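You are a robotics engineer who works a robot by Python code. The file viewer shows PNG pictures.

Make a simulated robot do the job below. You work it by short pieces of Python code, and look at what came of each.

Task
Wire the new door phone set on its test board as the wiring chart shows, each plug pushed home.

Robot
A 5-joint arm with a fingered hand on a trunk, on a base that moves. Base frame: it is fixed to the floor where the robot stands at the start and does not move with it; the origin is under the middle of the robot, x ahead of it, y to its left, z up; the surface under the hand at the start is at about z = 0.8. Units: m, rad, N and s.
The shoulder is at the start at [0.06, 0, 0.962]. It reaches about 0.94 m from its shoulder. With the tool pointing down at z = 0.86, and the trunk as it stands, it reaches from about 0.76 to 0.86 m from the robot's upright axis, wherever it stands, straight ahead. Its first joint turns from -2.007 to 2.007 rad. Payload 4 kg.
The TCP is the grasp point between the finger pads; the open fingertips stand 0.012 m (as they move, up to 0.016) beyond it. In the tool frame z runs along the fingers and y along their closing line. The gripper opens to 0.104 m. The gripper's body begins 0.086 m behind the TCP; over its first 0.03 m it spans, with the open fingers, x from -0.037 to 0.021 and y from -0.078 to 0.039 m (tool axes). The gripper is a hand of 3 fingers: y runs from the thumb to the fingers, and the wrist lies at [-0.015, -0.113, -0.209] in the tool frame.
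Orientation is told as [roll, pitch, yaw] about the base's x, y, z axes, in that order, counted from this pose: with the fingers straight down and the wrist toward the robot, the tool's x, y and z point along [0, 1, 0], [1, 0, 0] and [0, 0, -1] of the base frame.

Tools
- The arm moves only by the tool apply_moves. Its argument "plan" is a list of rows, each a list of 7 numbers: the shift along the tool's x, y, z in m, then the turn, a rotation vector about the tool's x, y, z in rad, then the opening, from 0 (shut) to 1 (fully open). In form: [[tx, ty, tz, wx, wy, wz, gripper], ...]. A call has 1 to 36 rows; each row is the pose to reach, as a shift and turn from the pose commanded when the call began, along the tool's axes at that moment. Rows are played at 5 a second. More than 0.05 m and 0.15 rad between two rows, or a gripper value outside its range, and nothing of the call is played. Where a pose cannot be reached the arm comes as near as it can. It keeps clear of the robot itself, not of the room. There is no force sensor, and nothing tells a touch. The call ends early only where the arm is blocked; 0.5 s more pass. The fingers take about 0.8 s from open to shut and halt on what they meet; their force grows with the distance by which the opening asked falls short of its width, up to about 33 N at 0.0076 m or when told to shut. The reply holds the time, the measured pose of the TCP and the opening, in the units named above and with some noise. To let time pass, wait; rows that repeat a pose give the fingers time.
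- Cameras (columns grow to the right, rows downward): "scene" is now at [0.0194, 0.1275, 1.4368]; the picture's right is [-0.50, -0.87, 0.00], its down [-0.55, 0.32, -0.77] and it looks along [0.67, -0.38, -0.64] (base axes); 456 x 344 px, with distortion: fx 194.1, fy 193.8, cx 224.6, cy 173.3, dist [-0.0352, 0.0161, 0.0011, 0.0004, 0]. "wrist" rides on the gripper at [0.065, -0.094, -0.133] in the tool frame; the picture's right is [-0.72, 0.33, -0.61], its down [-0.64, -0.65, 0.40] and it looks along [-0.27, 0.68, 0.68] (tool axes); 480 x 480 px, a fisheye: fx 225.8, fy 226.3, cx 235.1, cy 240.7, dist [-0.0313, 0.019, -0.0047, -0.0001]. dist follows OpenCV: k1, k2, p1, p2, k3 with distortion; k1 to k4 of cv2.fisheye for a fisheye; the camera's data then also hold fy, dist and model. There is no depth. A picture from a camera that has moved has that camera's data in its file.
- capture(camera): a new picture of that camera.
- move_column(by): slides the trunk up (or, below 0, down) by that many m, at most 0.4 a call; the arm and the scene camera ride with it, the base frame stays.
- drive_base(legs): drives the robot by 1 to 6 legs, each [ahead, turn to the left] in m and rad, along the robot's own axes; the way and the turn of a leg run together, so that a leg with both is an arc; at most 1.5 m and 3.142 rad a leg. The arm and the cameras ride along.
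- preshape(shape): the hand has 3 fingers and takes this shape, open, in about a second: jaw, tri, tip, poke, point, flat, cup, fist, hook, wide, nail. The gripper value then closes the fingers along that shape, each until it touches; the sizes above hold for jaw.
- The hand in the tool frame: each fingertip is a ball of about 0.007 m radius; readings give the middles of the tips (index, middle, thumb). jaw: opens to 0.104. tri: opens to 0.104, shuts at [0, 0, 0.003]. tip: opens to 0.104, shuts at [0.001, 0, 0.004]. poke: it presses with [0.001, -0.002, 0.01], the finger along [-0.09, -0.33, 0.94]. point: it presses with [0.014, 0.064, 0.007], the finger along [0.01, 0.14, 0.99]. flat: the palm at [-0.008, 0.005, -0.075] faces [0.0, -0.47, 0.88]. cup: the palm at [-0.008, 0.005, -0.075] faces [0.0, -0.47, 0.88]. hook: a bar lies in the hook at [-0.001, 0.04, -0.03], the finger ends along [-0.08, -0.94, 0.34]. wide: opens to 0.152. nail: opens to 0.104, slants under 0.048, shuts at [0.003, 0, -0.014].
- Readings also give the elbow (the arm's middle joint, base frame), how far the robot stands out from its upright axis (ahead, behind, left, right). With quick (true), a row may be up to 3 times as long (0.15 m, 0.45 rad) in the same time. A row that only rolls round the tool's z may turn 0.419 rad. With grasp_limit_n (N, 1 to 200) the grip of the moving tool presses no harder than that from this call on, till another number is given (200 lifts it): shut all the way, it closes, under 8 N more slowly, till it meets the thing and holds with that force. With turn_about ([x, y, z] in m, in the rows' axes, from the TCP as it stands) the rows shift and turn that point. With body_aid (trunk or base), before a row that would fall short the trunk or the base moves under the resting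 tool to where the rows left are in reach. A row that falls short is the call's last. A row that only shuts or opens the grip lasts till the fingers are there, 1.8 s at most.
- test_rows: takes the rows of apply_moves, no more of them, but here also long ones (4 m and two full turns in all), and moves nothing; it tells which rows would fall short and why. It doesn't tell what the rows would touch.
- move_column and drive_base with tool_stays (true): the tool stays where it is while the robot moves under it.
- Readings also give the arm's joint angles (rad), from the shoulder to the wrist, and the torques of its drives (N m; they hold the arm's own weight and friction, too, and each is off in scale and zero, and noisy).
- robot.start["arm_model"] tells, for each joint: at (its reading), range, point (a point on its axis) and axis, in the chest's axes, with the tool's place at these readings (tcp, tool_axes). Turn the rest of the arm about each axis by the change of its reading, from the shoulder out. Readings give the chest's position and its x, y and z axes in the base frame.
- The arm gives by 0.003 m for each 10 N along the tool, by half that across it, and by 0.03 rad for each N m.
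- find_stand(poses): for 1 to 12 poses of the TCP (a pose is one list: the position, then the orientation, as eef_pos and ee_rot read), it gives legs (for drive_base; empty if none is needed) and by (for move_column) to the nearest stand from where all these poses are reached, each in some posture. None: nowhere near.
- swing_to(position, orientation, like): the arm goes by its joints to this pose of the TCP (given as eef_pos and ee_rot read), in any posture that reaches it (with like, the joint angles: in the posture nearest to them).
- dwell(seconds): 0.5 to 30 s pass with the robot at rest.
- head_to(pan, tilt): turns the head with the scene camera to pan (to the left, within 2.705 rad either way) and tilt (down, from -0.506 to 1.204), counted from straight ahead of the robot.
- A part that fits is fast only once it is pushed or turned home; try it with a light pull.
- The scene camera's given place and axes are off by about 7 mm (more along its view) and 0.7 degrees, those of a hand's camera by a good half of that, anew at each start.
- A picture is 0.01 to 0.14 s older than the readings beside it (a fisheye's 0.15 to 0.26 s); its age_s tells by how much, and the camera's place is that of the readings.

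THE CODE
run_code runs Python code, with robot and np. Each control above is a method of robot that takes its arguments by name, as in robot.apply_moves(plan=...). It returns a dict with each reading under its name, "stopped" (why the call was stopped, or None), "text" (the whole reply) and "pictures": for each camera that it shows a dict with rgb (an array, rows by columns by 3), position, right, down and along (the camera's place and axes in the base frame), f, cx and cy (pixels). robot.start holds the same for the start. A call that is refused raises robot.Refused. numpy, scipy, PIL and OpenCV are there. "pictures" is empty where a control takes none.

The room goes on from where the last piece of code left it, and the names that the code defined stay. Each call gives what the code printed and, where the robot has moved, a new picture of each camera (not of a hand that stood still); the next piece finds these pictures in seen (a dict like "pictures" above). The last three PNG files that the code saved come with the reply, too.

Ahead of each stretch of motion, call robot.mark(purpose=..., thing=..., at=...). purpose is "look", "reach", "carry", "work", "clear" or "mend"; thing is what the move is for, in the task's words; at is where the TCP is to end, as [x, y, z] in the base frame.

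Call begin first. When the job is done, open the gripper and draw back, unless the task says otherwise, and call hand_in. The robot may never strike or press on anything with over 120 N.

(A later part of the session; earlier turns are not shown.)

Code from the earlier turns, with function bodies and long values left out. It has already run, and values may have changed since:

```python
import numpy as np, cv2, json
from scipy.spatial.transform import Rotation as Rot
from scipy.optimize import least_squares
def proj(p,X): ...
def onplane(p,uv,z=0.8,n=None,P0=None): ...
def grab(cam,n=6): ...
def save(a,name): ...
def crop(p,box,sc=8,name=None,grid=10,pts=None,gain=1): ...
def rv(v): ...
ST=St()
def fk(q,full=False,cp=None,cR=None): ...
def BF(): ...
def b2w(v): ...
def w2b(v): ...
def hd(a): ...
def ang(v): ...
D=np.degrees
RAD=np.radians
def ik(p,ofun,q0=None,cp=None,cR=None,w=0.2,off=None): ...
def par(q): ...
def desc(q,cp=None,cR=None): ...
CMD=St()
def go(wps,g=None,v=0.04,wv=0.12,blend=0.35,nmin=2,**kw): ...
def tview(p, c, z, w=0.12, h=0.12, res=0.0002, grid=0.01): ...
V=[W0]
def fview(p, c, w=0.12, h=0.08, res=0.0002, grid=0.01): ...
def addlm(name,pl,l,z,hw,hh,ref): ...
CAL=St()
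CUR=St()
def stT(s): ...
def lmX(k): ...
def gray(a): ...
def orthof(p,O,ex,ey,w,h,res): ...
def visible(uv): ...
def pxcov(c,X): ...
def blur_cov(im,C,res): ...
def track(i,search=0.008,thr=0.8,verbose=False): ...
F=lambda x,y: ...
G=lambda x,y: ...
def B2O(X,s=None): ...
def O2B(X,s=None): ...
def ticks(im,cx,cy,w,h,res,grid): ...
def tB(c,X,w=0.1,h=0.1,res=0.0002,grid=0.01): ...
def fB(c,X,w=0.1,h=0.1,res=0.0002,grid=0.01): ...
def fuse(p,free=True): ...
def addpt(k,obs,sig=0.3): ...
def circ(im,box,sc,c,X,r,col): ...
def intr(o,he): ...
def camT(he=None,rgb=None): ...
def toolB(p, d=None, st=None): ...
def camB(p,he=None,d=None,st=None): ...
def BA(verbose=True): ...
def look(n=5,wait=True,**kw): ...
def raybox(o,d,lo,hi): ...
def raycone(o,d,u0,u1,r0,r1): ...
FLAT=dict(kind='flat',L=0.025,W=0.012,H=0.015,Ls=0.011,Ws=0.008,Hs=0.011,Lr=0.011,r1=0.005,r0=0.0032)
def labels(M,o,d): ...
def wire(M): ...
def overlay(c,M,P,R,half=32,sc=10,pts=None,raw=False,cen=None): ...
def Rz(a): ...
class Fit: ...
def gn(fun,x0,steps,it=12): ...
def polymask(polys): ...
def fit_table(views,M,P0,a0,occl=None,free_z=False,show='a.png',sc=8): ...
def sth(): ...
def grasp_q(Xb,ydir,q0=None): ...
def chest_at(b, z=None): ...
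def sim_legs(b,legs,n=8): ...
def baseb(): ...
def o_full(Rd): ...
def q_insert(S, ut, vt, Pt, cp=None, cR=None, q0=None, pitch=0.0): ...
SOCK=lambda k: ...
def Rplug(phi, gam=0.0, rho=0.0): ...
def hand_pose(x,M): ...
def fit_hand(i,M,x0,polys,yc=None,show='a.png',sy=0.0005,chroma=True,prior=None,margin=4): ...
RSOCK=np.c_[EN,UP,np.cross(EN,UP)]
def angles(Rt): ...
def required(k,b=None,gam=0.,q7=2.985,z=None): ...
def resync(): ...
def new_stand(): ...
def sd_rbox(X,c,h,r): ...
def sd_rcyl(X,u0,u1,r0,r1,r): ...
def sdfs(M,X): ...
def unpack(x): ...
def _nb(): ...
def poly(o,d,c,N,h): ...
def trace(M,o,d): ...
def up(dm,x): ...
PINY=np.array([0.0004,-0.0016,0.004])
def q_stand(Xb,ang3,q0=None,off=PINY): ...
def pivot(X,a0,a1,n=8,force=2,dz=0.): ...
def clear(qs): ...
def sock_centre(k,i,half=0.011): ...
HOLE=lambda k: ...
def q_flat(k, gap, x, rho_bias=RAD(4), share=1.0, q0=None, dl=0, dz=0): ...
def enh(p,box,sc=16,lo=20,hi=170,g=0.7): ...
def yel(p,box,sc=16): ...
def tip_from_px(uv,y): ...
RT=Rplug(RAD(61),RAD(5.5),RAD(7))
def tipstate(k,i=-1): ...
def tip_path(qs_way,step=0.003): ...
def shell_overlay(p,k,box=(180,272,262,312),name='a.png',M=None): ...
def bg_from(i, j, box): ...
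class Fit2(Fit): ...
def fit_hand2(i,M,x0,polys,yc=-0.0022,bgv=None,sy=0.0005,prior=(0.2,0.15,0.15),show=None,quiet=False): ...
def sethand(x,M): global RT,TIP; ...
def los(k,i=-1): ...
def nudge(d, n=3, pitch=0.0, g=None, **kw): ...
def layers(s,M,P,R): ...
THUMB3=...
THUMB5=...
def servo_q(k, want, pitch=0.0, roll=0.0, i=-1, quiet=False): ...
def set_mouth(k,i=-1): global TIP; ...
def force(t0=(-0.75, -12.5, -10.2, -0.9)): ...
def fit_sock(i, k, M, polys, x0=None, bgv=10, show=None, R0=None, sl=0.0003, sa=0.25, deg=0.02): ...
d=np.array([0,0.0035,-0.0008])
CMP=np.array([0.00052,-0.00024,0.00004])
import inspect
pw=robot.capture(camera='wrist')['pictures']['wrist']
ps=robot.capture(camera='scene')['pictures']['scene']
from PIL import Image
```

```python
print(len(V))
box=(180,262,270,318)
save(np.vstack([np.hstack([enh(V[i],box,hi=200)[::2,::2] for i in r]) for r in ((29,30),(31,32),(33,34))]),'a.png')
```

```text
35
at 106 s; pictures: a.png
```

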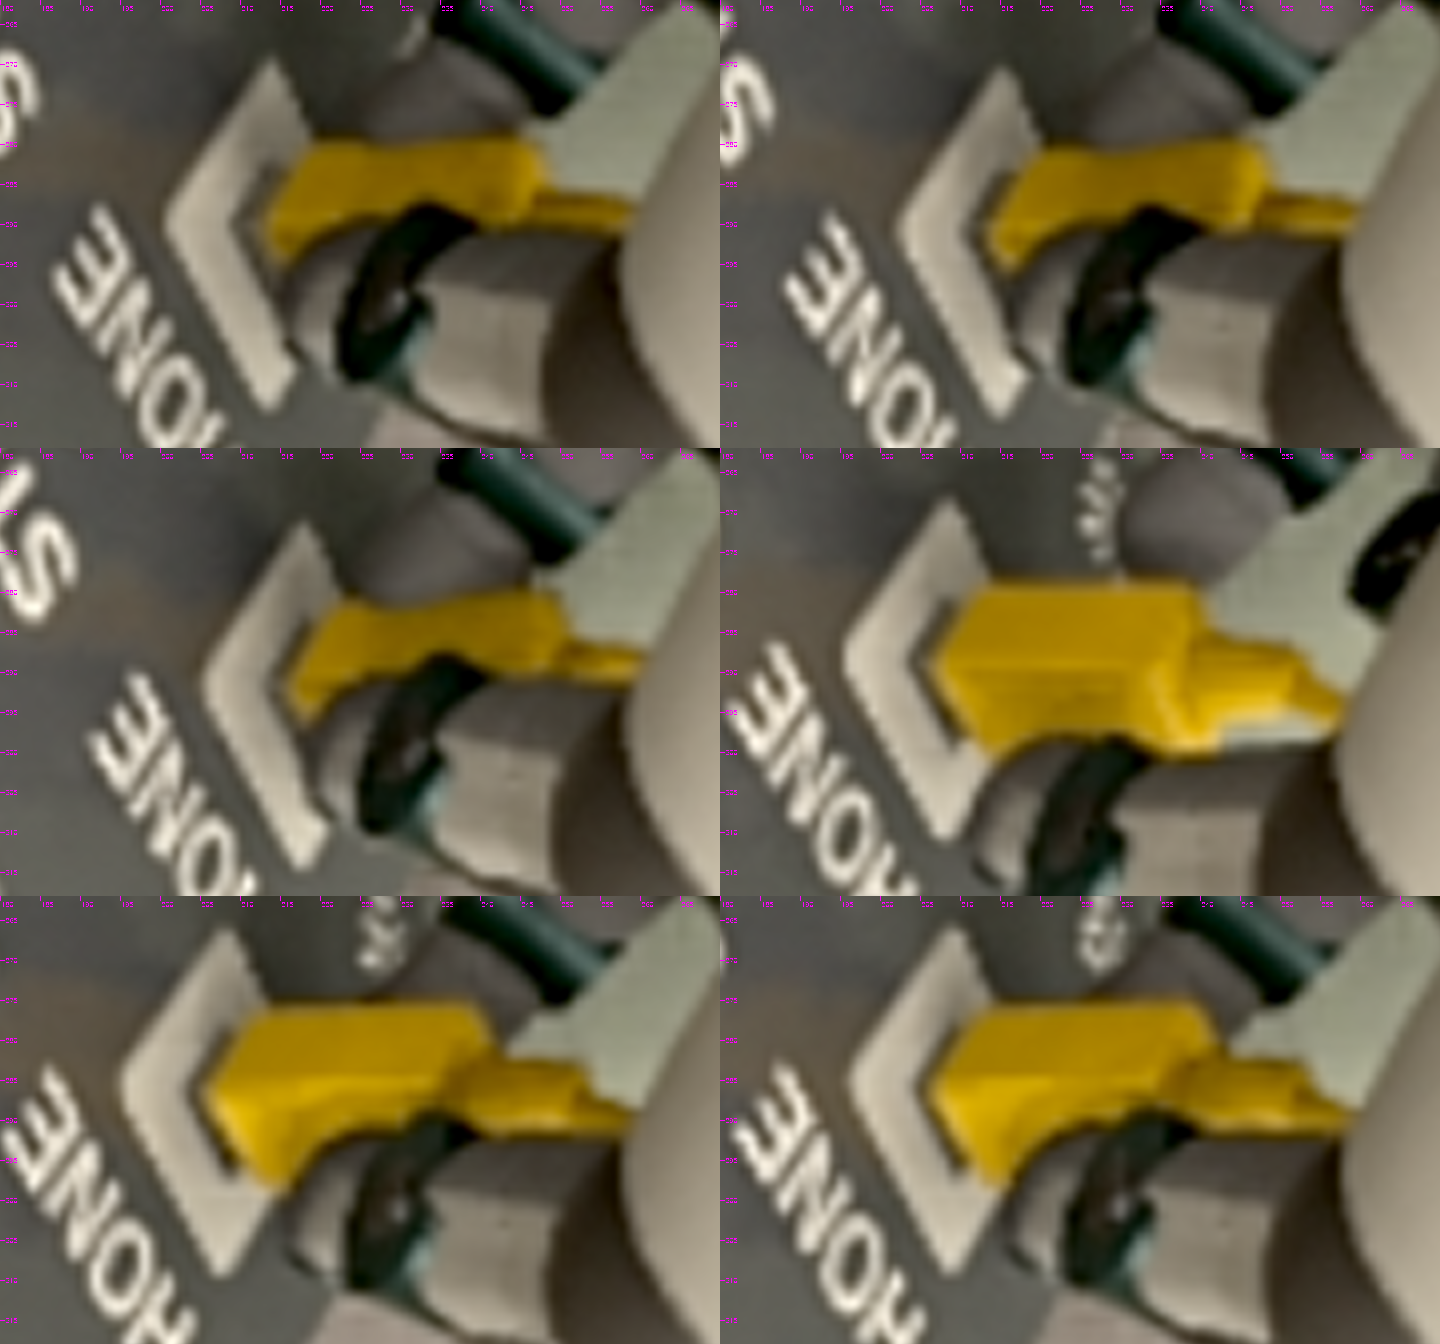

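```python
for i in range(28,35):
    p=V[i];tp,tR=toolB(p);T=p['tips'];I=tp+tR@T[0]-HOLE('hP');Th=tp+tR@T[2]-HOLE('hP')
    print(i,'index',(I*1e3).round(1),'thumb',(Th*1e3).round(1),'mid',((I+Th)/2*1e3).round(1),'w %.4f'%p['width'],'cmd-meas',(w2b(p['cp']-p['tp'])*1e3).round(1),'y axis',tR[:,1].round(3))
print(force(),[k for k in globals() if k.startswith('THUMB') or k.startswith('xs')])
x=fit_sock(34,'hP',FLAT,[THUMB5],x0=[0.008,0,0,0,0,0],deg=0.05,show='a.png')
q0=ik(CMD.p,o_full(CMD.R),CMD.q)[0];P,R=fk(q0)
for dp in (0,-0.1,-0.17):
    q,e=ik(P+R@PINY,lambda R_,q:[q[4]-q0[4],(R_@RT[:,0])[2]-(R@RT[:,0])[2]-dp],q0,off=PINY)
    Rb=stT(CUR.stand)[0]@fk(q)[1];print(dp,q.round(3),Rb[:,1].round(3),D(Rot.from_matrix(Rb@RT@RSOCK.T).as_rotvec()).round(1))
```

```text
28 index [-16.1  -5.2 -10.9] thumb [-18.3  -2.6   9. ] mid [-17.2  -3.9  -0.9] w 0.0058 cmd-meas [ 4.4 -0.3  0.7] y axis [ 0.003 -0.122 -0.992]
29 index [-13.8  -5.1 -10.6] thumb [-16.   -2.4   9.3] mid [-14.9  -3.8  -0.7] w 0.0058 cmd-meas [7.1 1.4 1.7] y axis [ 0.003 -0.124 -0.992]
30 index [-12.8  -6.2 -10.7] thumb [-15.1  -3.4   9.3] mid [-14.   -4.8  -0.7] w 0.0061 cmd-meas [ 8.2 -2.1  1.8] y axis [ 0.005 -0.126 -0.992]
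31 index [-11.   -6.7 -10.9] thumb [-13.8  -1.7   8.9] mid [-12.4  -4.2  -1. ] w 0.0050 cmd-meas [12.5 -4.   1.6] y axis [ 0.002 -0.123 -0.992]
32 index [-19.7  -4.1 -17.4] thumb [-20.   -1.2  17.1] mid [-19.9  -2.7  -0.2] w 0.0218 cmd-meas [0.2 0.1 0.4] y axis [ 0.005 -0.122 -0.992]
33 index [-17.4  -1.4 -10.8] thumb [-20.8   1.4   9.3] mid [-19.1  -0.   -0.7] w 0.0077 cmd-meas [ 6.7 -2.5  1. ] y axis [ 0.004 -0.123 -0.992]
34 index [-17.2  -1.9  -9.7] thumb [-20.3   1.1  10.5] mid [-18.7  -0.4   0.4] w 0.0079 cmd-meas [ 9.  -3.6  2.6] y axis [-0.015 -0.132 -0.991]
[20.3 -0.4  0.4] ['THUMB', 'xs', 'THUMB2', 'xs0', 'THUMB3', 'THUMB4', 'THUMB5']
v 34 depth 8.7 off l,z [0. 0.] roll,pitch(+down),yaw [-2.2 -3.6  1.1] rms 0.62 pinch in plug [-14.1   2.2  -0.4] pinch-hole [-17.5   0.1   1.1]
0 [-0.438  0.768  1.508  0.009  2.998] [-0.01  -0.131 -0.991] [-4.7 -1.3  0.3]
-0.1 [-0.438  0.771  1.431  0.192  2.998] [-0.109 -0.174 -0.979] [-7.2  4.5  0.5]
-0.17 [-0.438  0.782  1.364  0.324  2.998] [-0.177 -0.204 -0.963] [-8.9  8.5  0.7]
at 106 s; pictures: a.png
```

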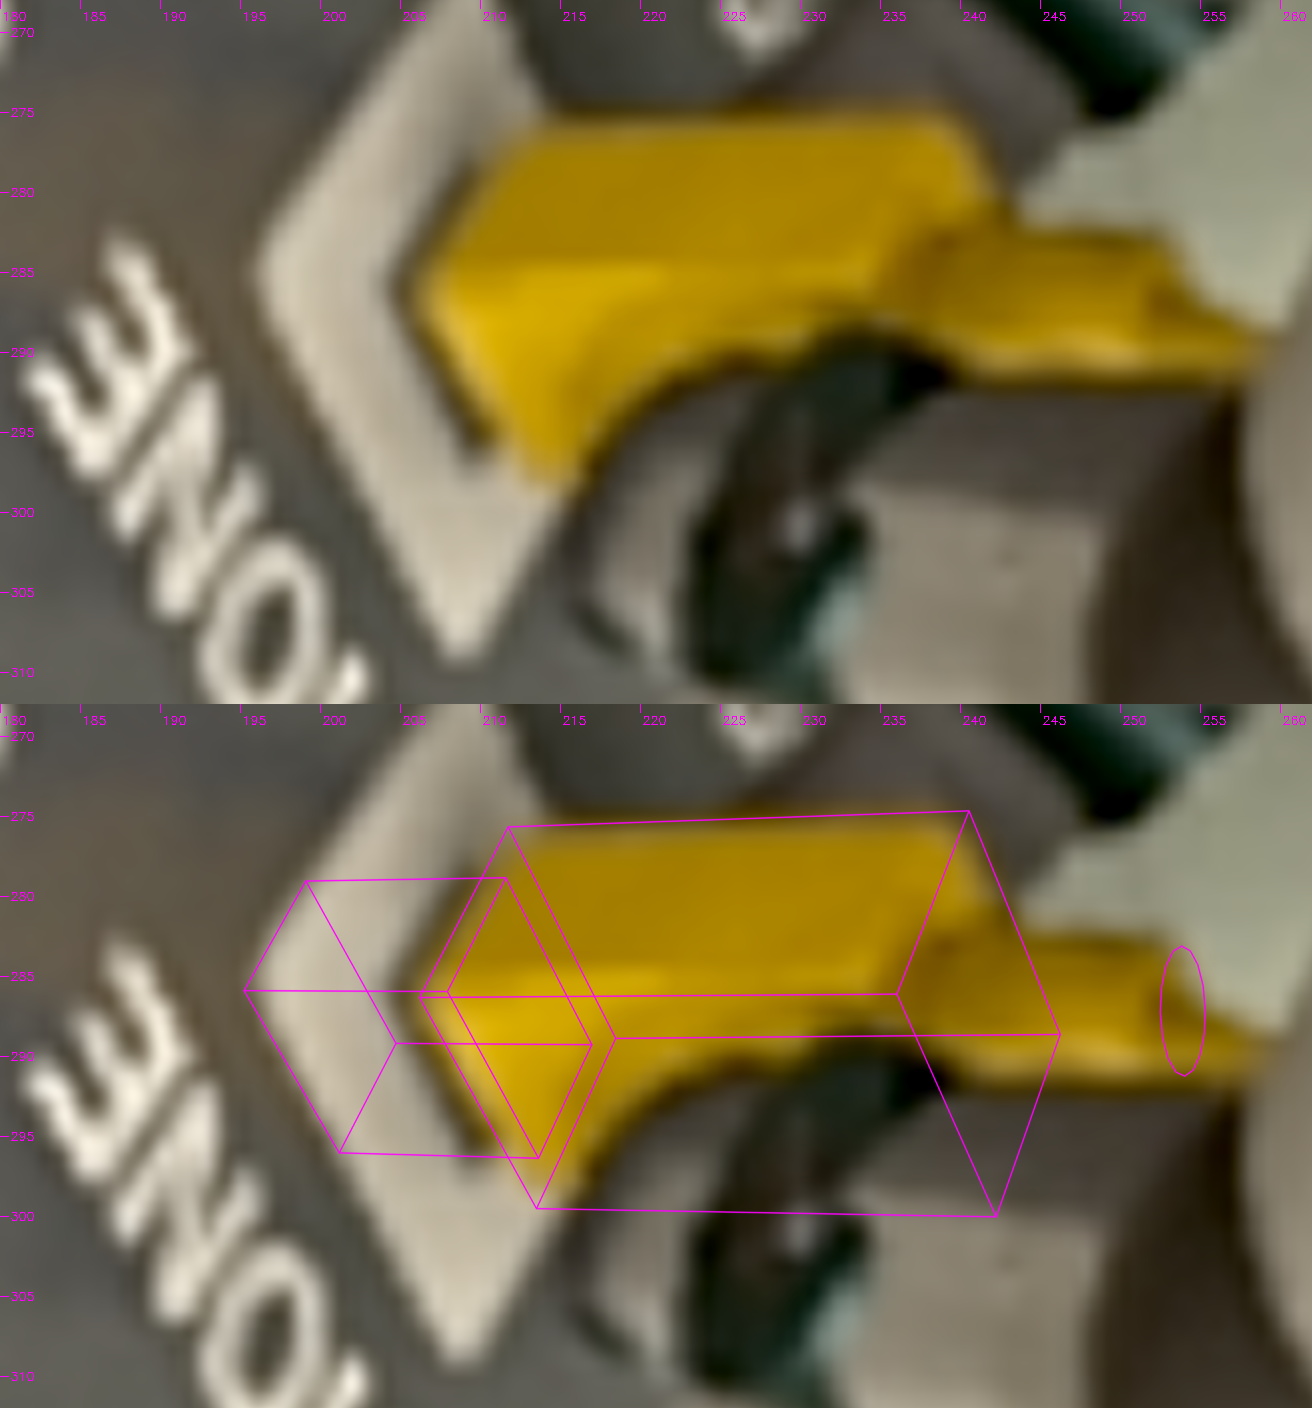

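```python
def rep(k,polys,x0=0.009,show='a.png',M=None):
    p=look(verbose=0,free=False);tp,tR=toolB(p);T=p['tips'];I=tp+tR@T[0]-HOLE(k);Th=tp+tR@T[2]-HOLE(k)
    print('index',(I*1e3).round(1),'thumb',(Th*1e3).round(1),'mid',((I+Th)/2*1e3).round(1),'w %.4f'%p['width'],'cmd-meas',(w2b(p['cp']-p['tp'])*1e3).round(1),'F',force())
    return fit_sock(len(V)-1,k,M or FLAT,polys,x0=[x0,0,0,0,0,0],deg=0.05,show=show)
robot.mark(purpose='work',thing='yellow plug into hub PHONE',at=list(ST.p+b2w([0.003,0,0])))
nudge([0.003,-0.0014,0.003],3,grasp_limit_n=33)
x=rep('hP',[THUMB5])
```

```text
t 107.3 tcp(b) [ 0.8668 -0.2284  0.8508]  meas-cmd mm [-10.    5.2  -5.2] mrad [-10.   9.   9.] w 0.0070 chest z 0.9614
index [-16.1  -2.3  -9.2] thumb [-19.    1.   10.1] mid [-17.6  -0.7   0.4] w 0.0070 cmd-meas [ 9.7 -5.   4.9] F [27.2  0.6  1.4]
v 35 depth 9.4 off l,z [ 0.2 -0.1] roll,pitch(+down),yaw [-6.6 -5.6 -0.5] rms 0.67 pinch in plug [-13.6   4.4   0.9] pinch-hole [-16.6  -0.2   2.7]
at 108 s; pictures: scene, wrist, a.png
```

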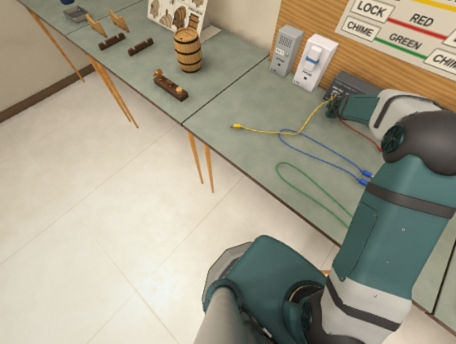

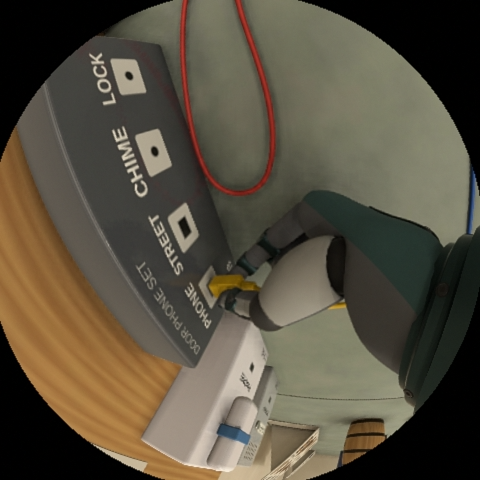

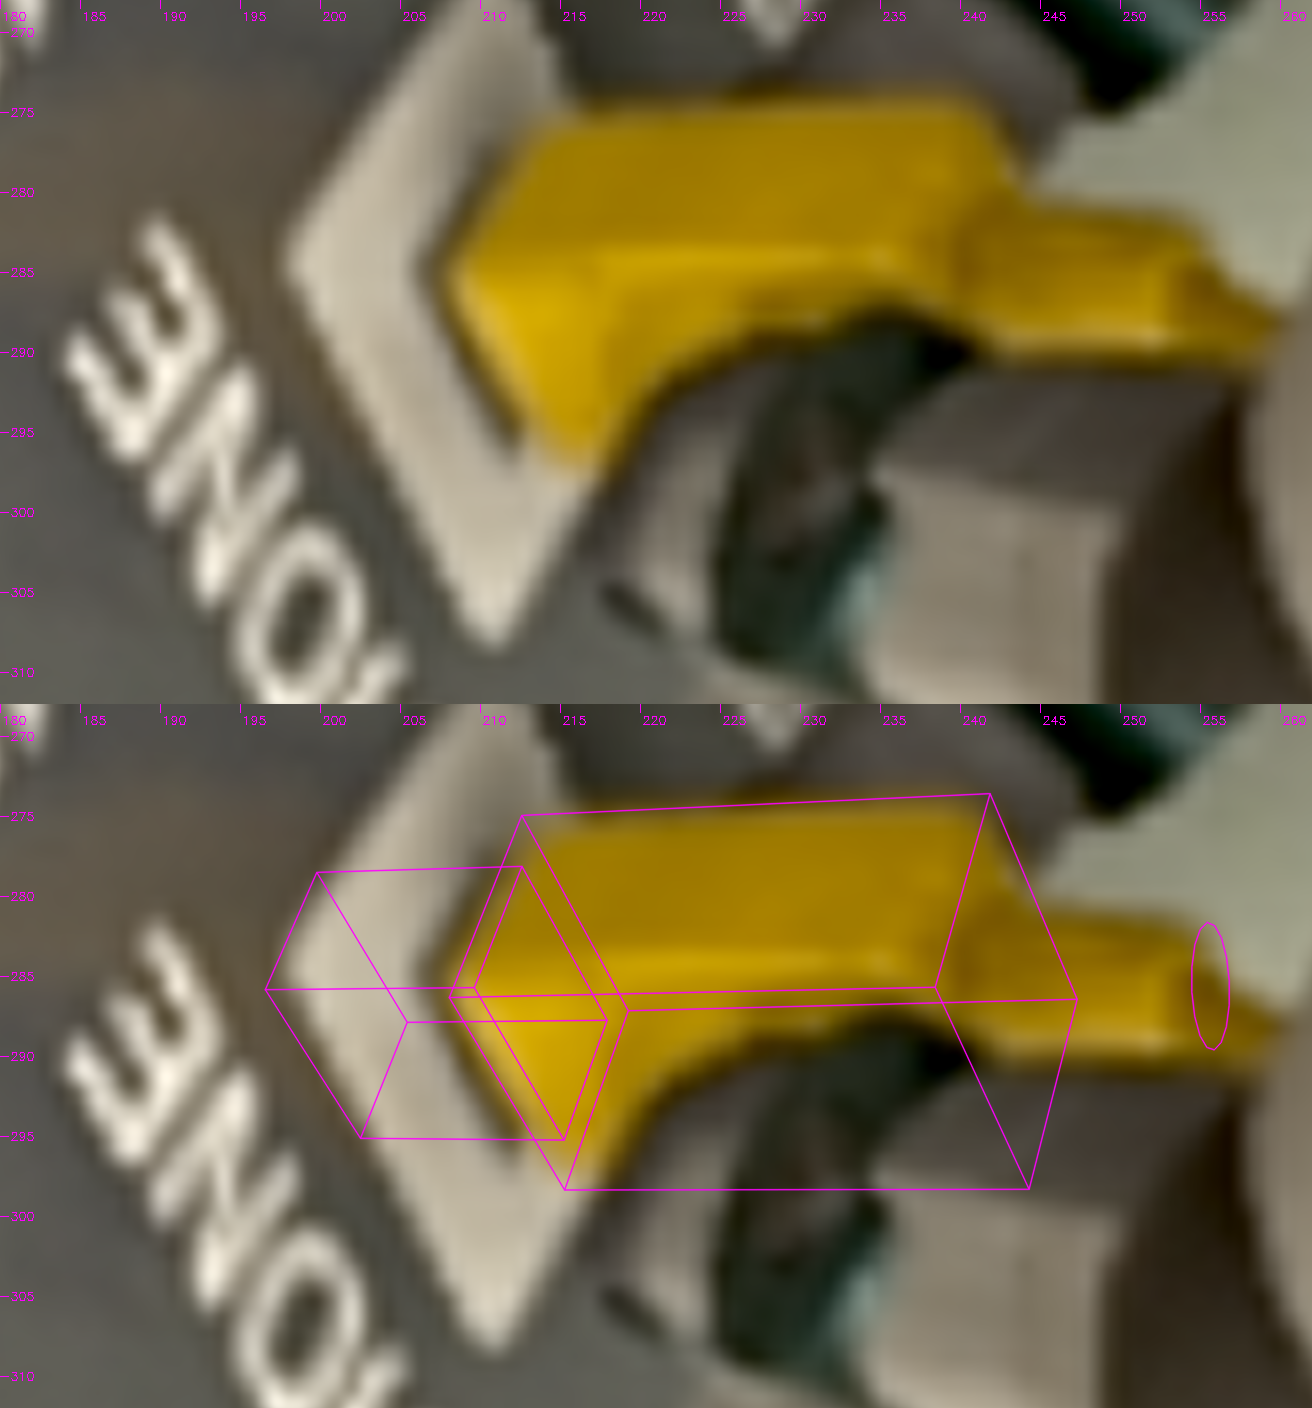

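```python
nudge([0.001,0.003,0.0],3)
x=rep('hP',[THUMB5],0.0095)
```

```text
t 108.7 tcp(b) [ 0.8701 -0.229   0.8507]  meas-cmd mm [-7.8  1.5 -5.3] mrad [-5. 11.  5.] w 0.0070 chest z 0.9614
index [-13.3  -2.1  -9.2] thumb [-16.6   2.3  10. ] mid [-14.9   0.1   0.4] w 0.0070 cmd-meas [ 7.7 -1.6  5.4] F [23.9  2.8  1.6]
v 36 depth 11.6 off l,z [0.  0.1] roll,pitch(+down),yaw [-6.7 -5.7 -0.6] rms 0.73 pinch in plug [-13.    3.9   0.5] pinch-hole [-13.8   0.    2.7]
at 109 s; pictures: scene, wrist, a.png
```

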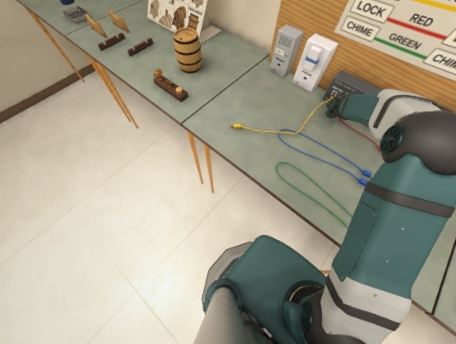

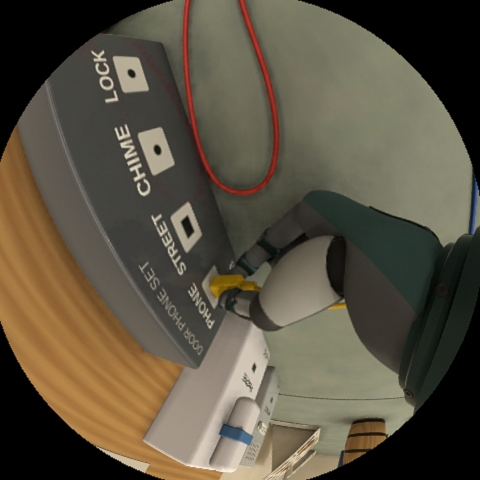

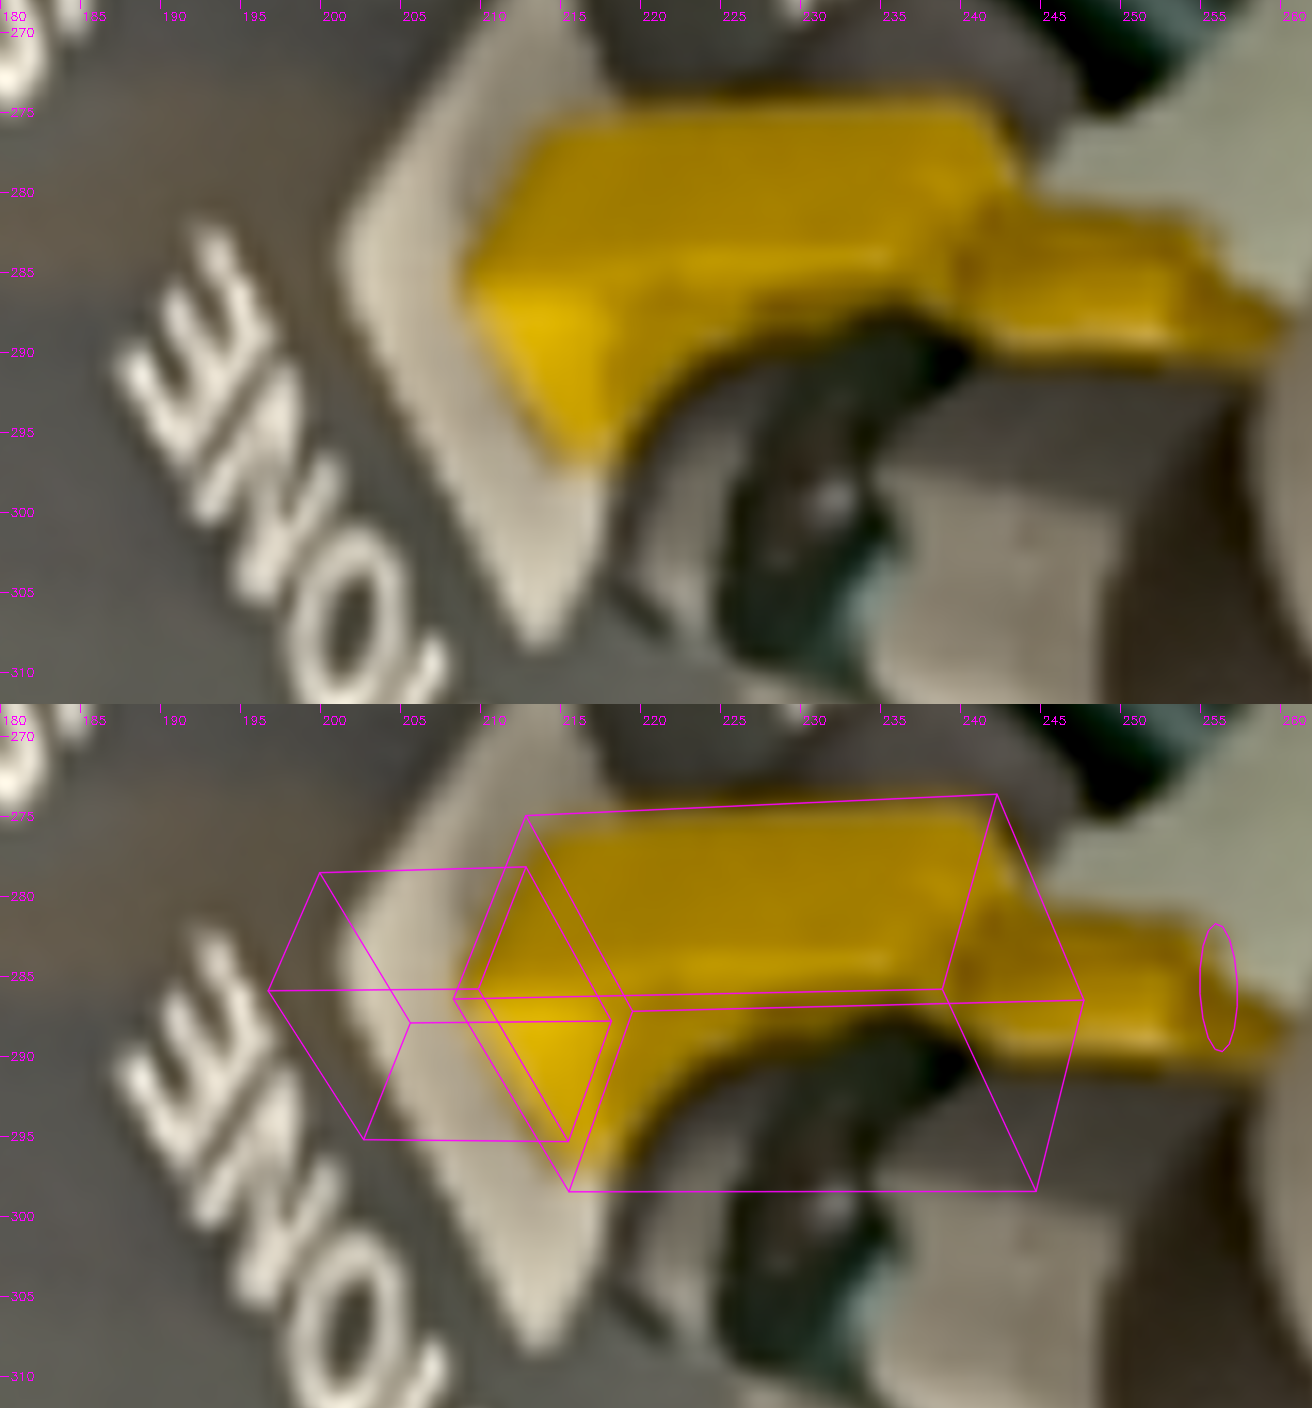

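```python
m=w2b(ST.p-CMD.p)
a=np.array([0.003,-0.0012,0.0]);end=np.array([m[0]-0.0035,m[1]+0.0012,m[2]+0.0006])
nudge([a*0.6,a,a,a+(end-a)*0.35,a+(end-a)*0.7,end])
x=rep('hP',[THUMB5],0.0115)
```

```text
t 110.8 tcp(b) [ 0.8691 -0.2287  0.8516]  meas-cmd mm [ 2.4 -0.8  0.4] mrad [ 1.  6. -0.] w 0.0067 chest z 0.9634
index [-14.5  -0.8 -10.1] thumb [-17.6   3.4  11.1] mid [-16.1   1.3   0.5] w 0.0068 cmd-meas [-2.3  0.4 -0.3] F [-3.  -0.1 -0.4]
v 37 depth 11.7 off l,z [0.2 0.2] roll,pitch(+down),yaw [-7.7 -9.9 -4.4] rms 0.81 pinch in plug [-14.2   4.2   0.5] pinch-hole [-15.1   1.3   1.8]
at 111 s; pictures: scene, wrist, a.png
```

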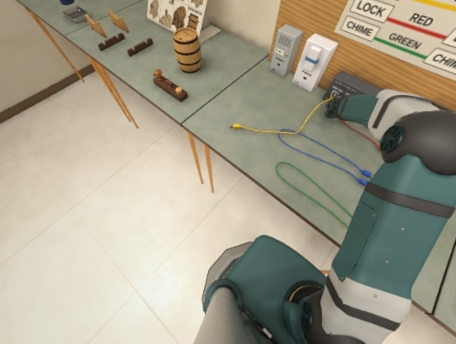

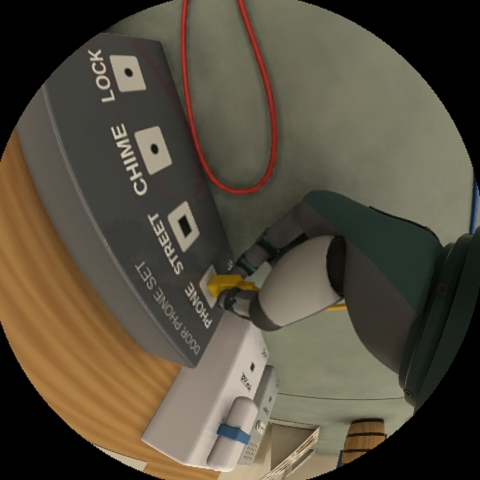

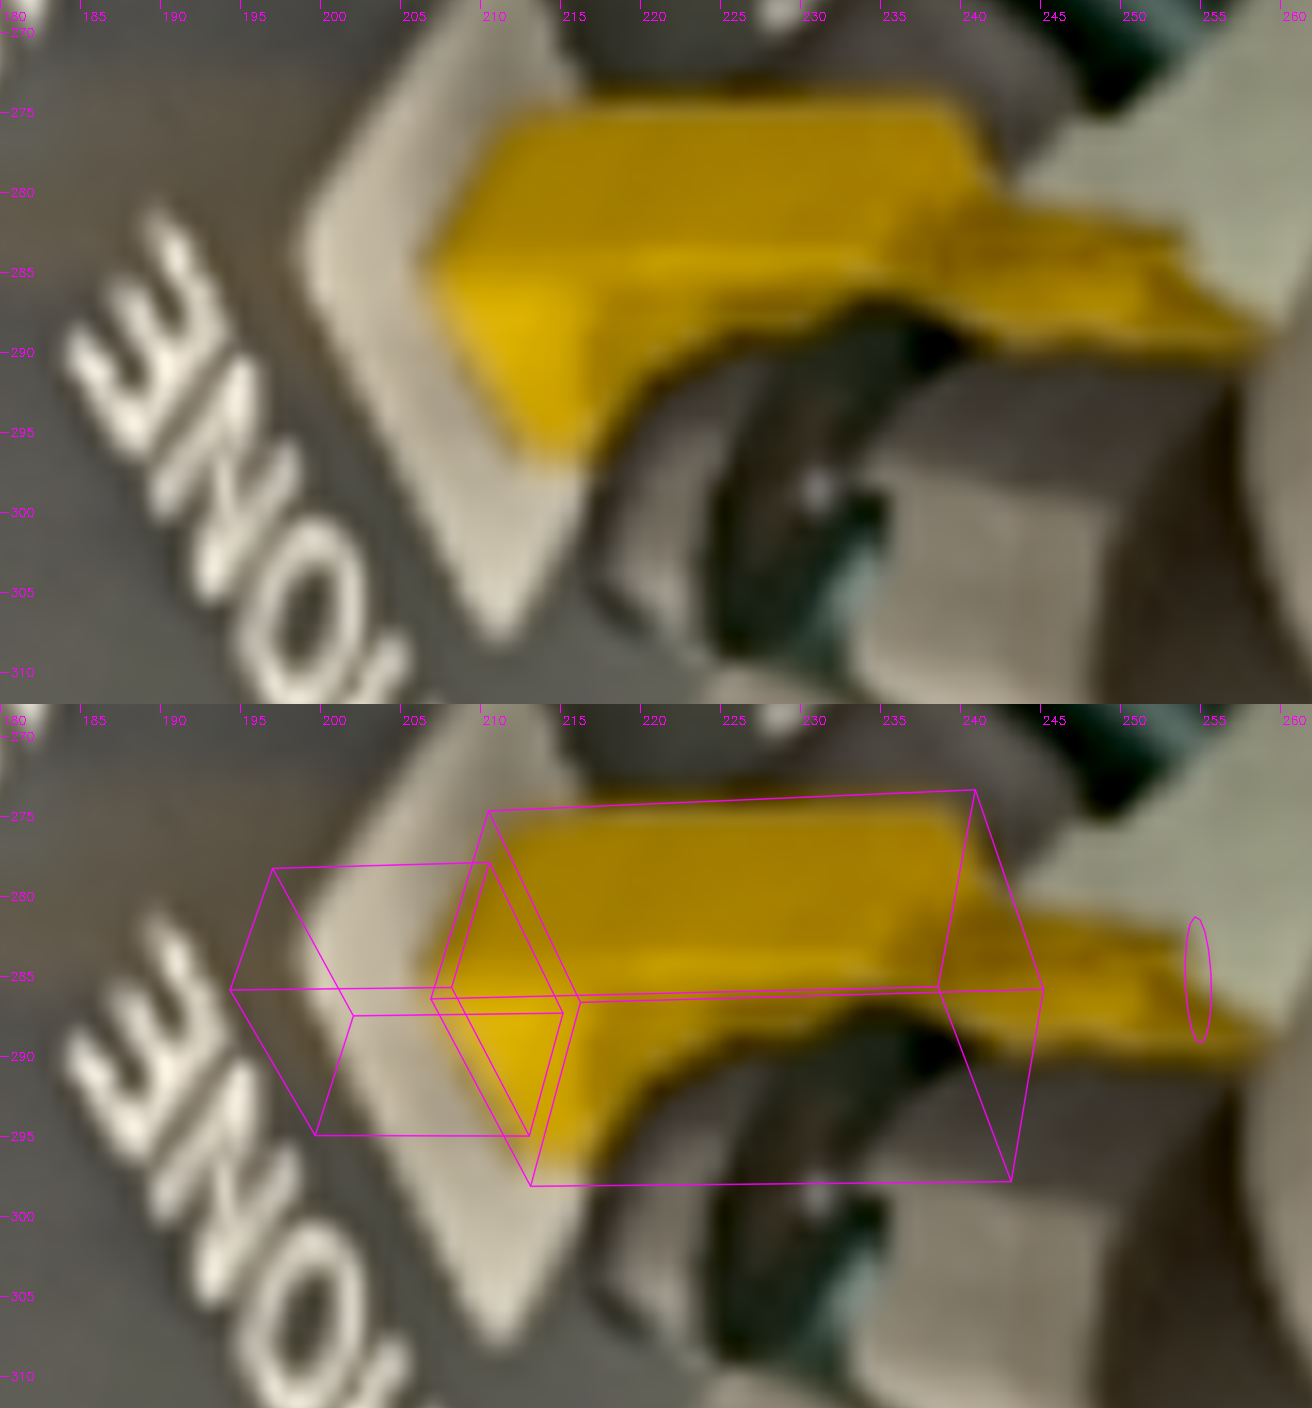

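```python
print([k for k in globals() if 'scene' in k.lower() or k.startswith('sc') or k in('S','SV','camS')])
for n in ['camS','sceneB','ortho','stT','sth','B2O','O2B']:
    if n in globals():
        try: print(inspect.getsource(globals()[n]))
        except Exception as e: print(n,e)
print({k:v for k,v in vars(CAL).items()})
for phi in range(0,91,10):
    q=q_stand(np.array([0.52,-0.01,0.811]),np.array([RAD(phi),0,0]),[1.0,0.8,1.6,0.3,RAD(phi)*1.4])
    P,R=fk(q);u=R@Rplug(RAD(phi))[:,0]
    print(phi,'Delta %.1f'%(D(ang(u))-D(hd(P)) if 0 else D(ang(u))),desc(q))
```

```text
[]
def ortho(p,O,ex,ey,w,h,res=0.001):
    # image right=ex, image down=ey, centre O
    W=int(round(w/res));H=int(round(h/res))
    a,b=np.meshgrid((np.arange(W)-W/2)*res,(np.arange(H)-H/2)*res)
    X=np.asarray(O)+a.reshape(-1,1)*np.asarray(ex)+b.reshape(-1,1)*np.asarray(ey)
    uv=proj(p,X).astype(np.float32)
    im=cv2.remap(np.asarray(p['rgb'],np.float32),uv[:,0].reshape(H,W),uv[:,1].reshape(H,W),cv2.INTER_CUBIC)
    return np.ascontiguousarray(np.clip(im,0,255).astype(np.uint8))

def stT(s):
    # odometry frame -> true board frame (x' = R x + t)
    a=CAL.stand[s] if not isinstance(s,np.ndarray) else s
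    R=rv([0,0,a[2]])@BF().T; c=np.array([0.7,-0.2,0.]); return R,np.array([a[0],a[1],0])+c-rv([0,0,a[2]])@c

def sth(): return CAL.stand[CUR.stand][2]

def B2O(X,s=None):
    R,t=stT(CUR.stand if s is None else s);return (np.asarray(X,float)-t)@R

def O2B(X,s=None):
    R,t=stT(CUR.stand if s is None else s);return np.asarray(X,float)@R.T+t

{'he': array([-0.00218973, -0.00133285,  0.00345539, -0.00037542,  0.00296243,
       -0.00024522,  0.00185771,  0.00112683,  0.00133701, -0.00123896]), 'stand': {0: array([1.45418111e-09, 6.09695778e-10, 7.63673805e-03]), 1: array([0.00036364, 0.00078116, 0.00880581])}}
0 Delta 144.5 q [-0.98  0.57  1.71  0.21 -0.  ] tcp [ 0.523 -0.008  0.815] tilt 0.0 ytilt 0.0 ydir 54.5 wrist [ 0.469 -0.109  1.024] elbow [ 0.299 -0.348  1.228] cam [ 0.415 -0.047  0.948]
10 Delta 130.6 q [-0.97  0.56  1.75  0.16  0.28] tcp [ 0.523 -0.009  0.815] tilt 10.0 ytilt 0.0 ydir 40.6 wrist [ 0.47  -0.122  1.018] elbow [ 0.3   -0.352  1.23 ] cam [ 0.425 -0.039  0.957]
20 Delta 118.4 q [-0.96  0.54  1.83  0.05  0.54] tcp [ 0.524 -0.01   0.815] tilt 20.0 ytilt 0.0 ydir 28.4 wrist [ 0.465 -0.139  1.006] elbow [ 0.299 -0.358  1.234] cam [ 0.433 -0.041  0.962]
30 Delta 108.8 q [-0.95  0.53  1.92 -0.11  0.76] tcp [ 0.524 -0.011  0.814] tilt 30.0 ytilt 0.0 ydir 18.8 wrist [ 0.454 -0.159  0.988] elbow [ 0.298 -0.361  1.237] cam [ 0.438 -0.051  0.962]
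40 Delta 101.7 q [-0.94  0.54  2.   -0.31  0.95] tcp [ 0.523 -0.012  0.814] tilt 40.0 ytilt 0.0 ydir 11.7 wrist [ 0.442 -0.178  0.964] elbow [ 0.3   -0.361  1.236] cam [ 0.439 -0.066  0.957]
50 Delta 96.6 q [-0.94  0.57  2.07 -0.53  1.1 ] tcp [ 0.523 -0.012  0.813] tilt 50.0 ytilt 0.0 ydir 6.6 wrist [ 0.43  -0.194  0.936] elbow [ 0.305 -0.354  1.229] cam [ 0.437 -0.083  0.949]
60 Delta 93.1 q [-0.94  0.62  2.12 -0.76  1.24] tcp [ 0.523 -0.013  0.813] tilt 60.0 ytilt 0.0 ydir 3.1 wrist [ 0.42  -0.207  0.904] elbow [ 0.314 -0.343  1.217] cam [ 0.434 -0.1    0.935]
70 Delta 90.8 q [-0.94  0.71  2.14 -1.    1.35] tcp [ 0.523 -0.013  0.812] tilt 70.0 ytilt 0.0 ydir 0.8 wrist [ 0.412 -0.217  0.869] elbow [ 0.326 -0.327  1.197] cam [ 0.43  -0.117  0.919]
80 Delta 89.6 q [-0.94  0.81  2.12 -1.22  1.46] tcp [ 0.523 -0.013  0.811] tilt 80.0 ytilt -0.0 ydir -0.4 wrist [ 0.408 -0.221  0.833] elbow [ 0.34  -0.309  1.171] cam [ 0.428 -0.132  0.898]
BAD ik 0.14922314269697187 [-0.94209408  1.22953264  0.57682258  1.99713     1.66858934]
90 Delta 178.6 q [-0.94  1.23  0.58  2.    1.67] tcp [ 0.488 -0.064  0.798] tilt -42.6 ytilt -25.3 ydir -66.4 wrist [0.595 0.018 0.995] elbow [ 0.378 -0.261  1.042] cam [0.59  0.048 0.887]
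at 111 s; pictures: none, as the robot has not moved
```

```python
def scene(n=10):
    p=grab('scene',n);Rs,ts=stT(CUR.stand);o=dict(p);o['position']=Rs@p['position']+ts
    for k in('right','down','along'): o[k]=Rs@p[k]
    return o
S1=scene();print(S1.keys())
pts=proj(S1,[HOLE('street'),HOLE('phone'),HOLE('hP')]);print(pts)
crop(S1,(215,20,385,170),7,'a.png',pts=pts)
save(tB(S1,np.array([0.65,-0.2,0.805]),0.8,0.56,0.0007,0.05),'b.png')
print([ (i,v['stand'],w2b(v['tp']).round(2)) for i,v in enumerate(V)][:14])
```

```text
dict_keys(['position', 'right', 'down', 'along', 'f', 'cx', 'cy', 'fy', 'dist', 'model', 'age_s', 'rgb'])
[[280.0226246   67.35697378]
 [306.12048711  80.73701817]
 [336.20065338  96.27837459]]
[(0, 0, array([ 0.52, -0.23,  1.02])), (1, 0, array([ 0.55, -0.02,  0.9 ])), (2, 0, array([ 0.55, -0.03,  0.85])), (3, 0, array([ 0.55, -0.03,  0.85])), (4, 0, array([ 0.55, -0.03,  0.81])), (5, 0, array([ 0.55, -0.03,  0.81])), (6, 0, array([ 0.54, -0.03,  0.82])), (7, 0, array([ 0.59, -0.21,  0.87])), (8, 1, array([ 0.61, -0.24,  0.87])), (9, 1, array([ 0.77, -0.19,  0.81])), (10, 1, array([ 0.76, -0.19,  0.81])), (11, 1, array([ 0.77, -0.19,  0.81])), (12, 1, array([ 0.84, -0.23,  0.85])), (13, 1, array([ 0.85, -0.23,  0.85]))]
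at 111 s; pictures: a.png, b.png
```

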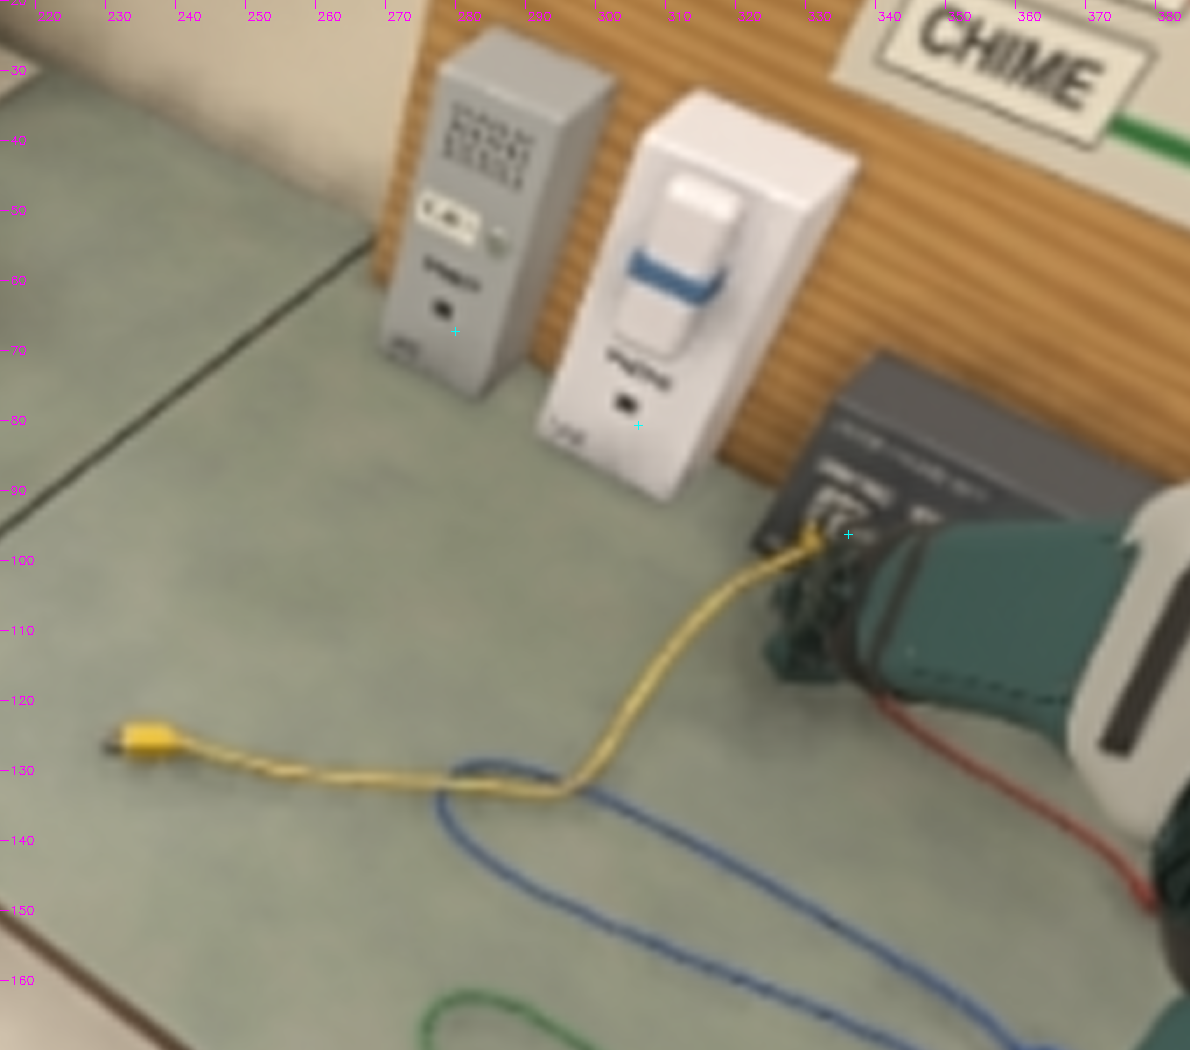

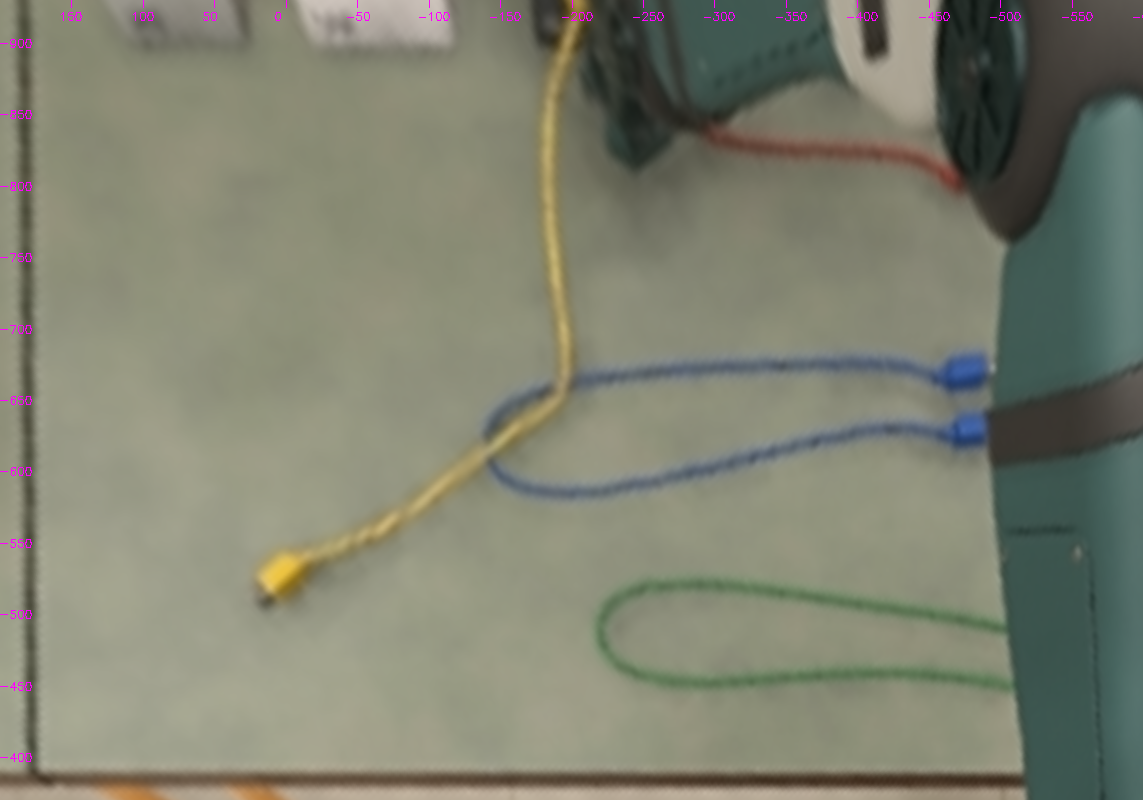

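```python
def rot_cam(c,w):
    o=dict(c)
    for k in('right','down','along'): o[k]=rv(w)@c[k]
    return o
obs=np.array([[278.2,64.0],[304.4,77.6]]);X=[HOLE('street'),HOLE('phone')]
ed=np.array([[220,154.7],[235,165.6]])
def res(w):
    c=rot_cam(S1,w[:3]);c['position']=S1['position']+w[3:]
    return np.r_[(proj(c,X)-obs).ravel()/0.3,w[:3]/0.012,w[3:]/0.007]
s=least_squares(res,np.zeros(6));SW=s.x;print(SW.round(4),s.fun[:4].round(2))
def scene(n=10,cal=True):
    p=grab('scene',n);Rs,ts=stT(CUR.stand);o=dict(p);o['position']=Rs@p['position']+ts
    for k in('right','down','along'): o[k]=Rs@p[k]
    if cal: o=rot_cam(o,SW[:3]);o['position']=o['position']+SW[3:]
    return o
S1=scene(16)
print(onplane(S1,[[229.7,126.6],[233,126],[239.5,125.3]],z=0.809).round(4))
save(np.hstack([tB(S1,np.array([0.53,-0.02,0.809]),0.12,0.12,0.0002,0.01),crop(S1,(222,112,252,142),20)]),'a.png')
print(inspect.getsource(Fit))
```

```text
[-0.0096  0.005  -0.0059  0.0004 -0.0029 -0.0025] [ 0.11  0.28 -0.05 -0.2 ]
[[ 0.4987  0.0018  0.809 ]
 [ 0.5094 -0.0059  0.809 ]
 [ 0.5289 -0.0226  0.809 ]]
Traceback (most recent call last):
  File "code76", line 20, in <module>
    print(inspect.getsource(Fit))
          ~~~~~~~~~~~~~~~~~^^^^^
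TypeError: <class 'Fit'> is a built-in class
at 111 s; pictures: a.png
```

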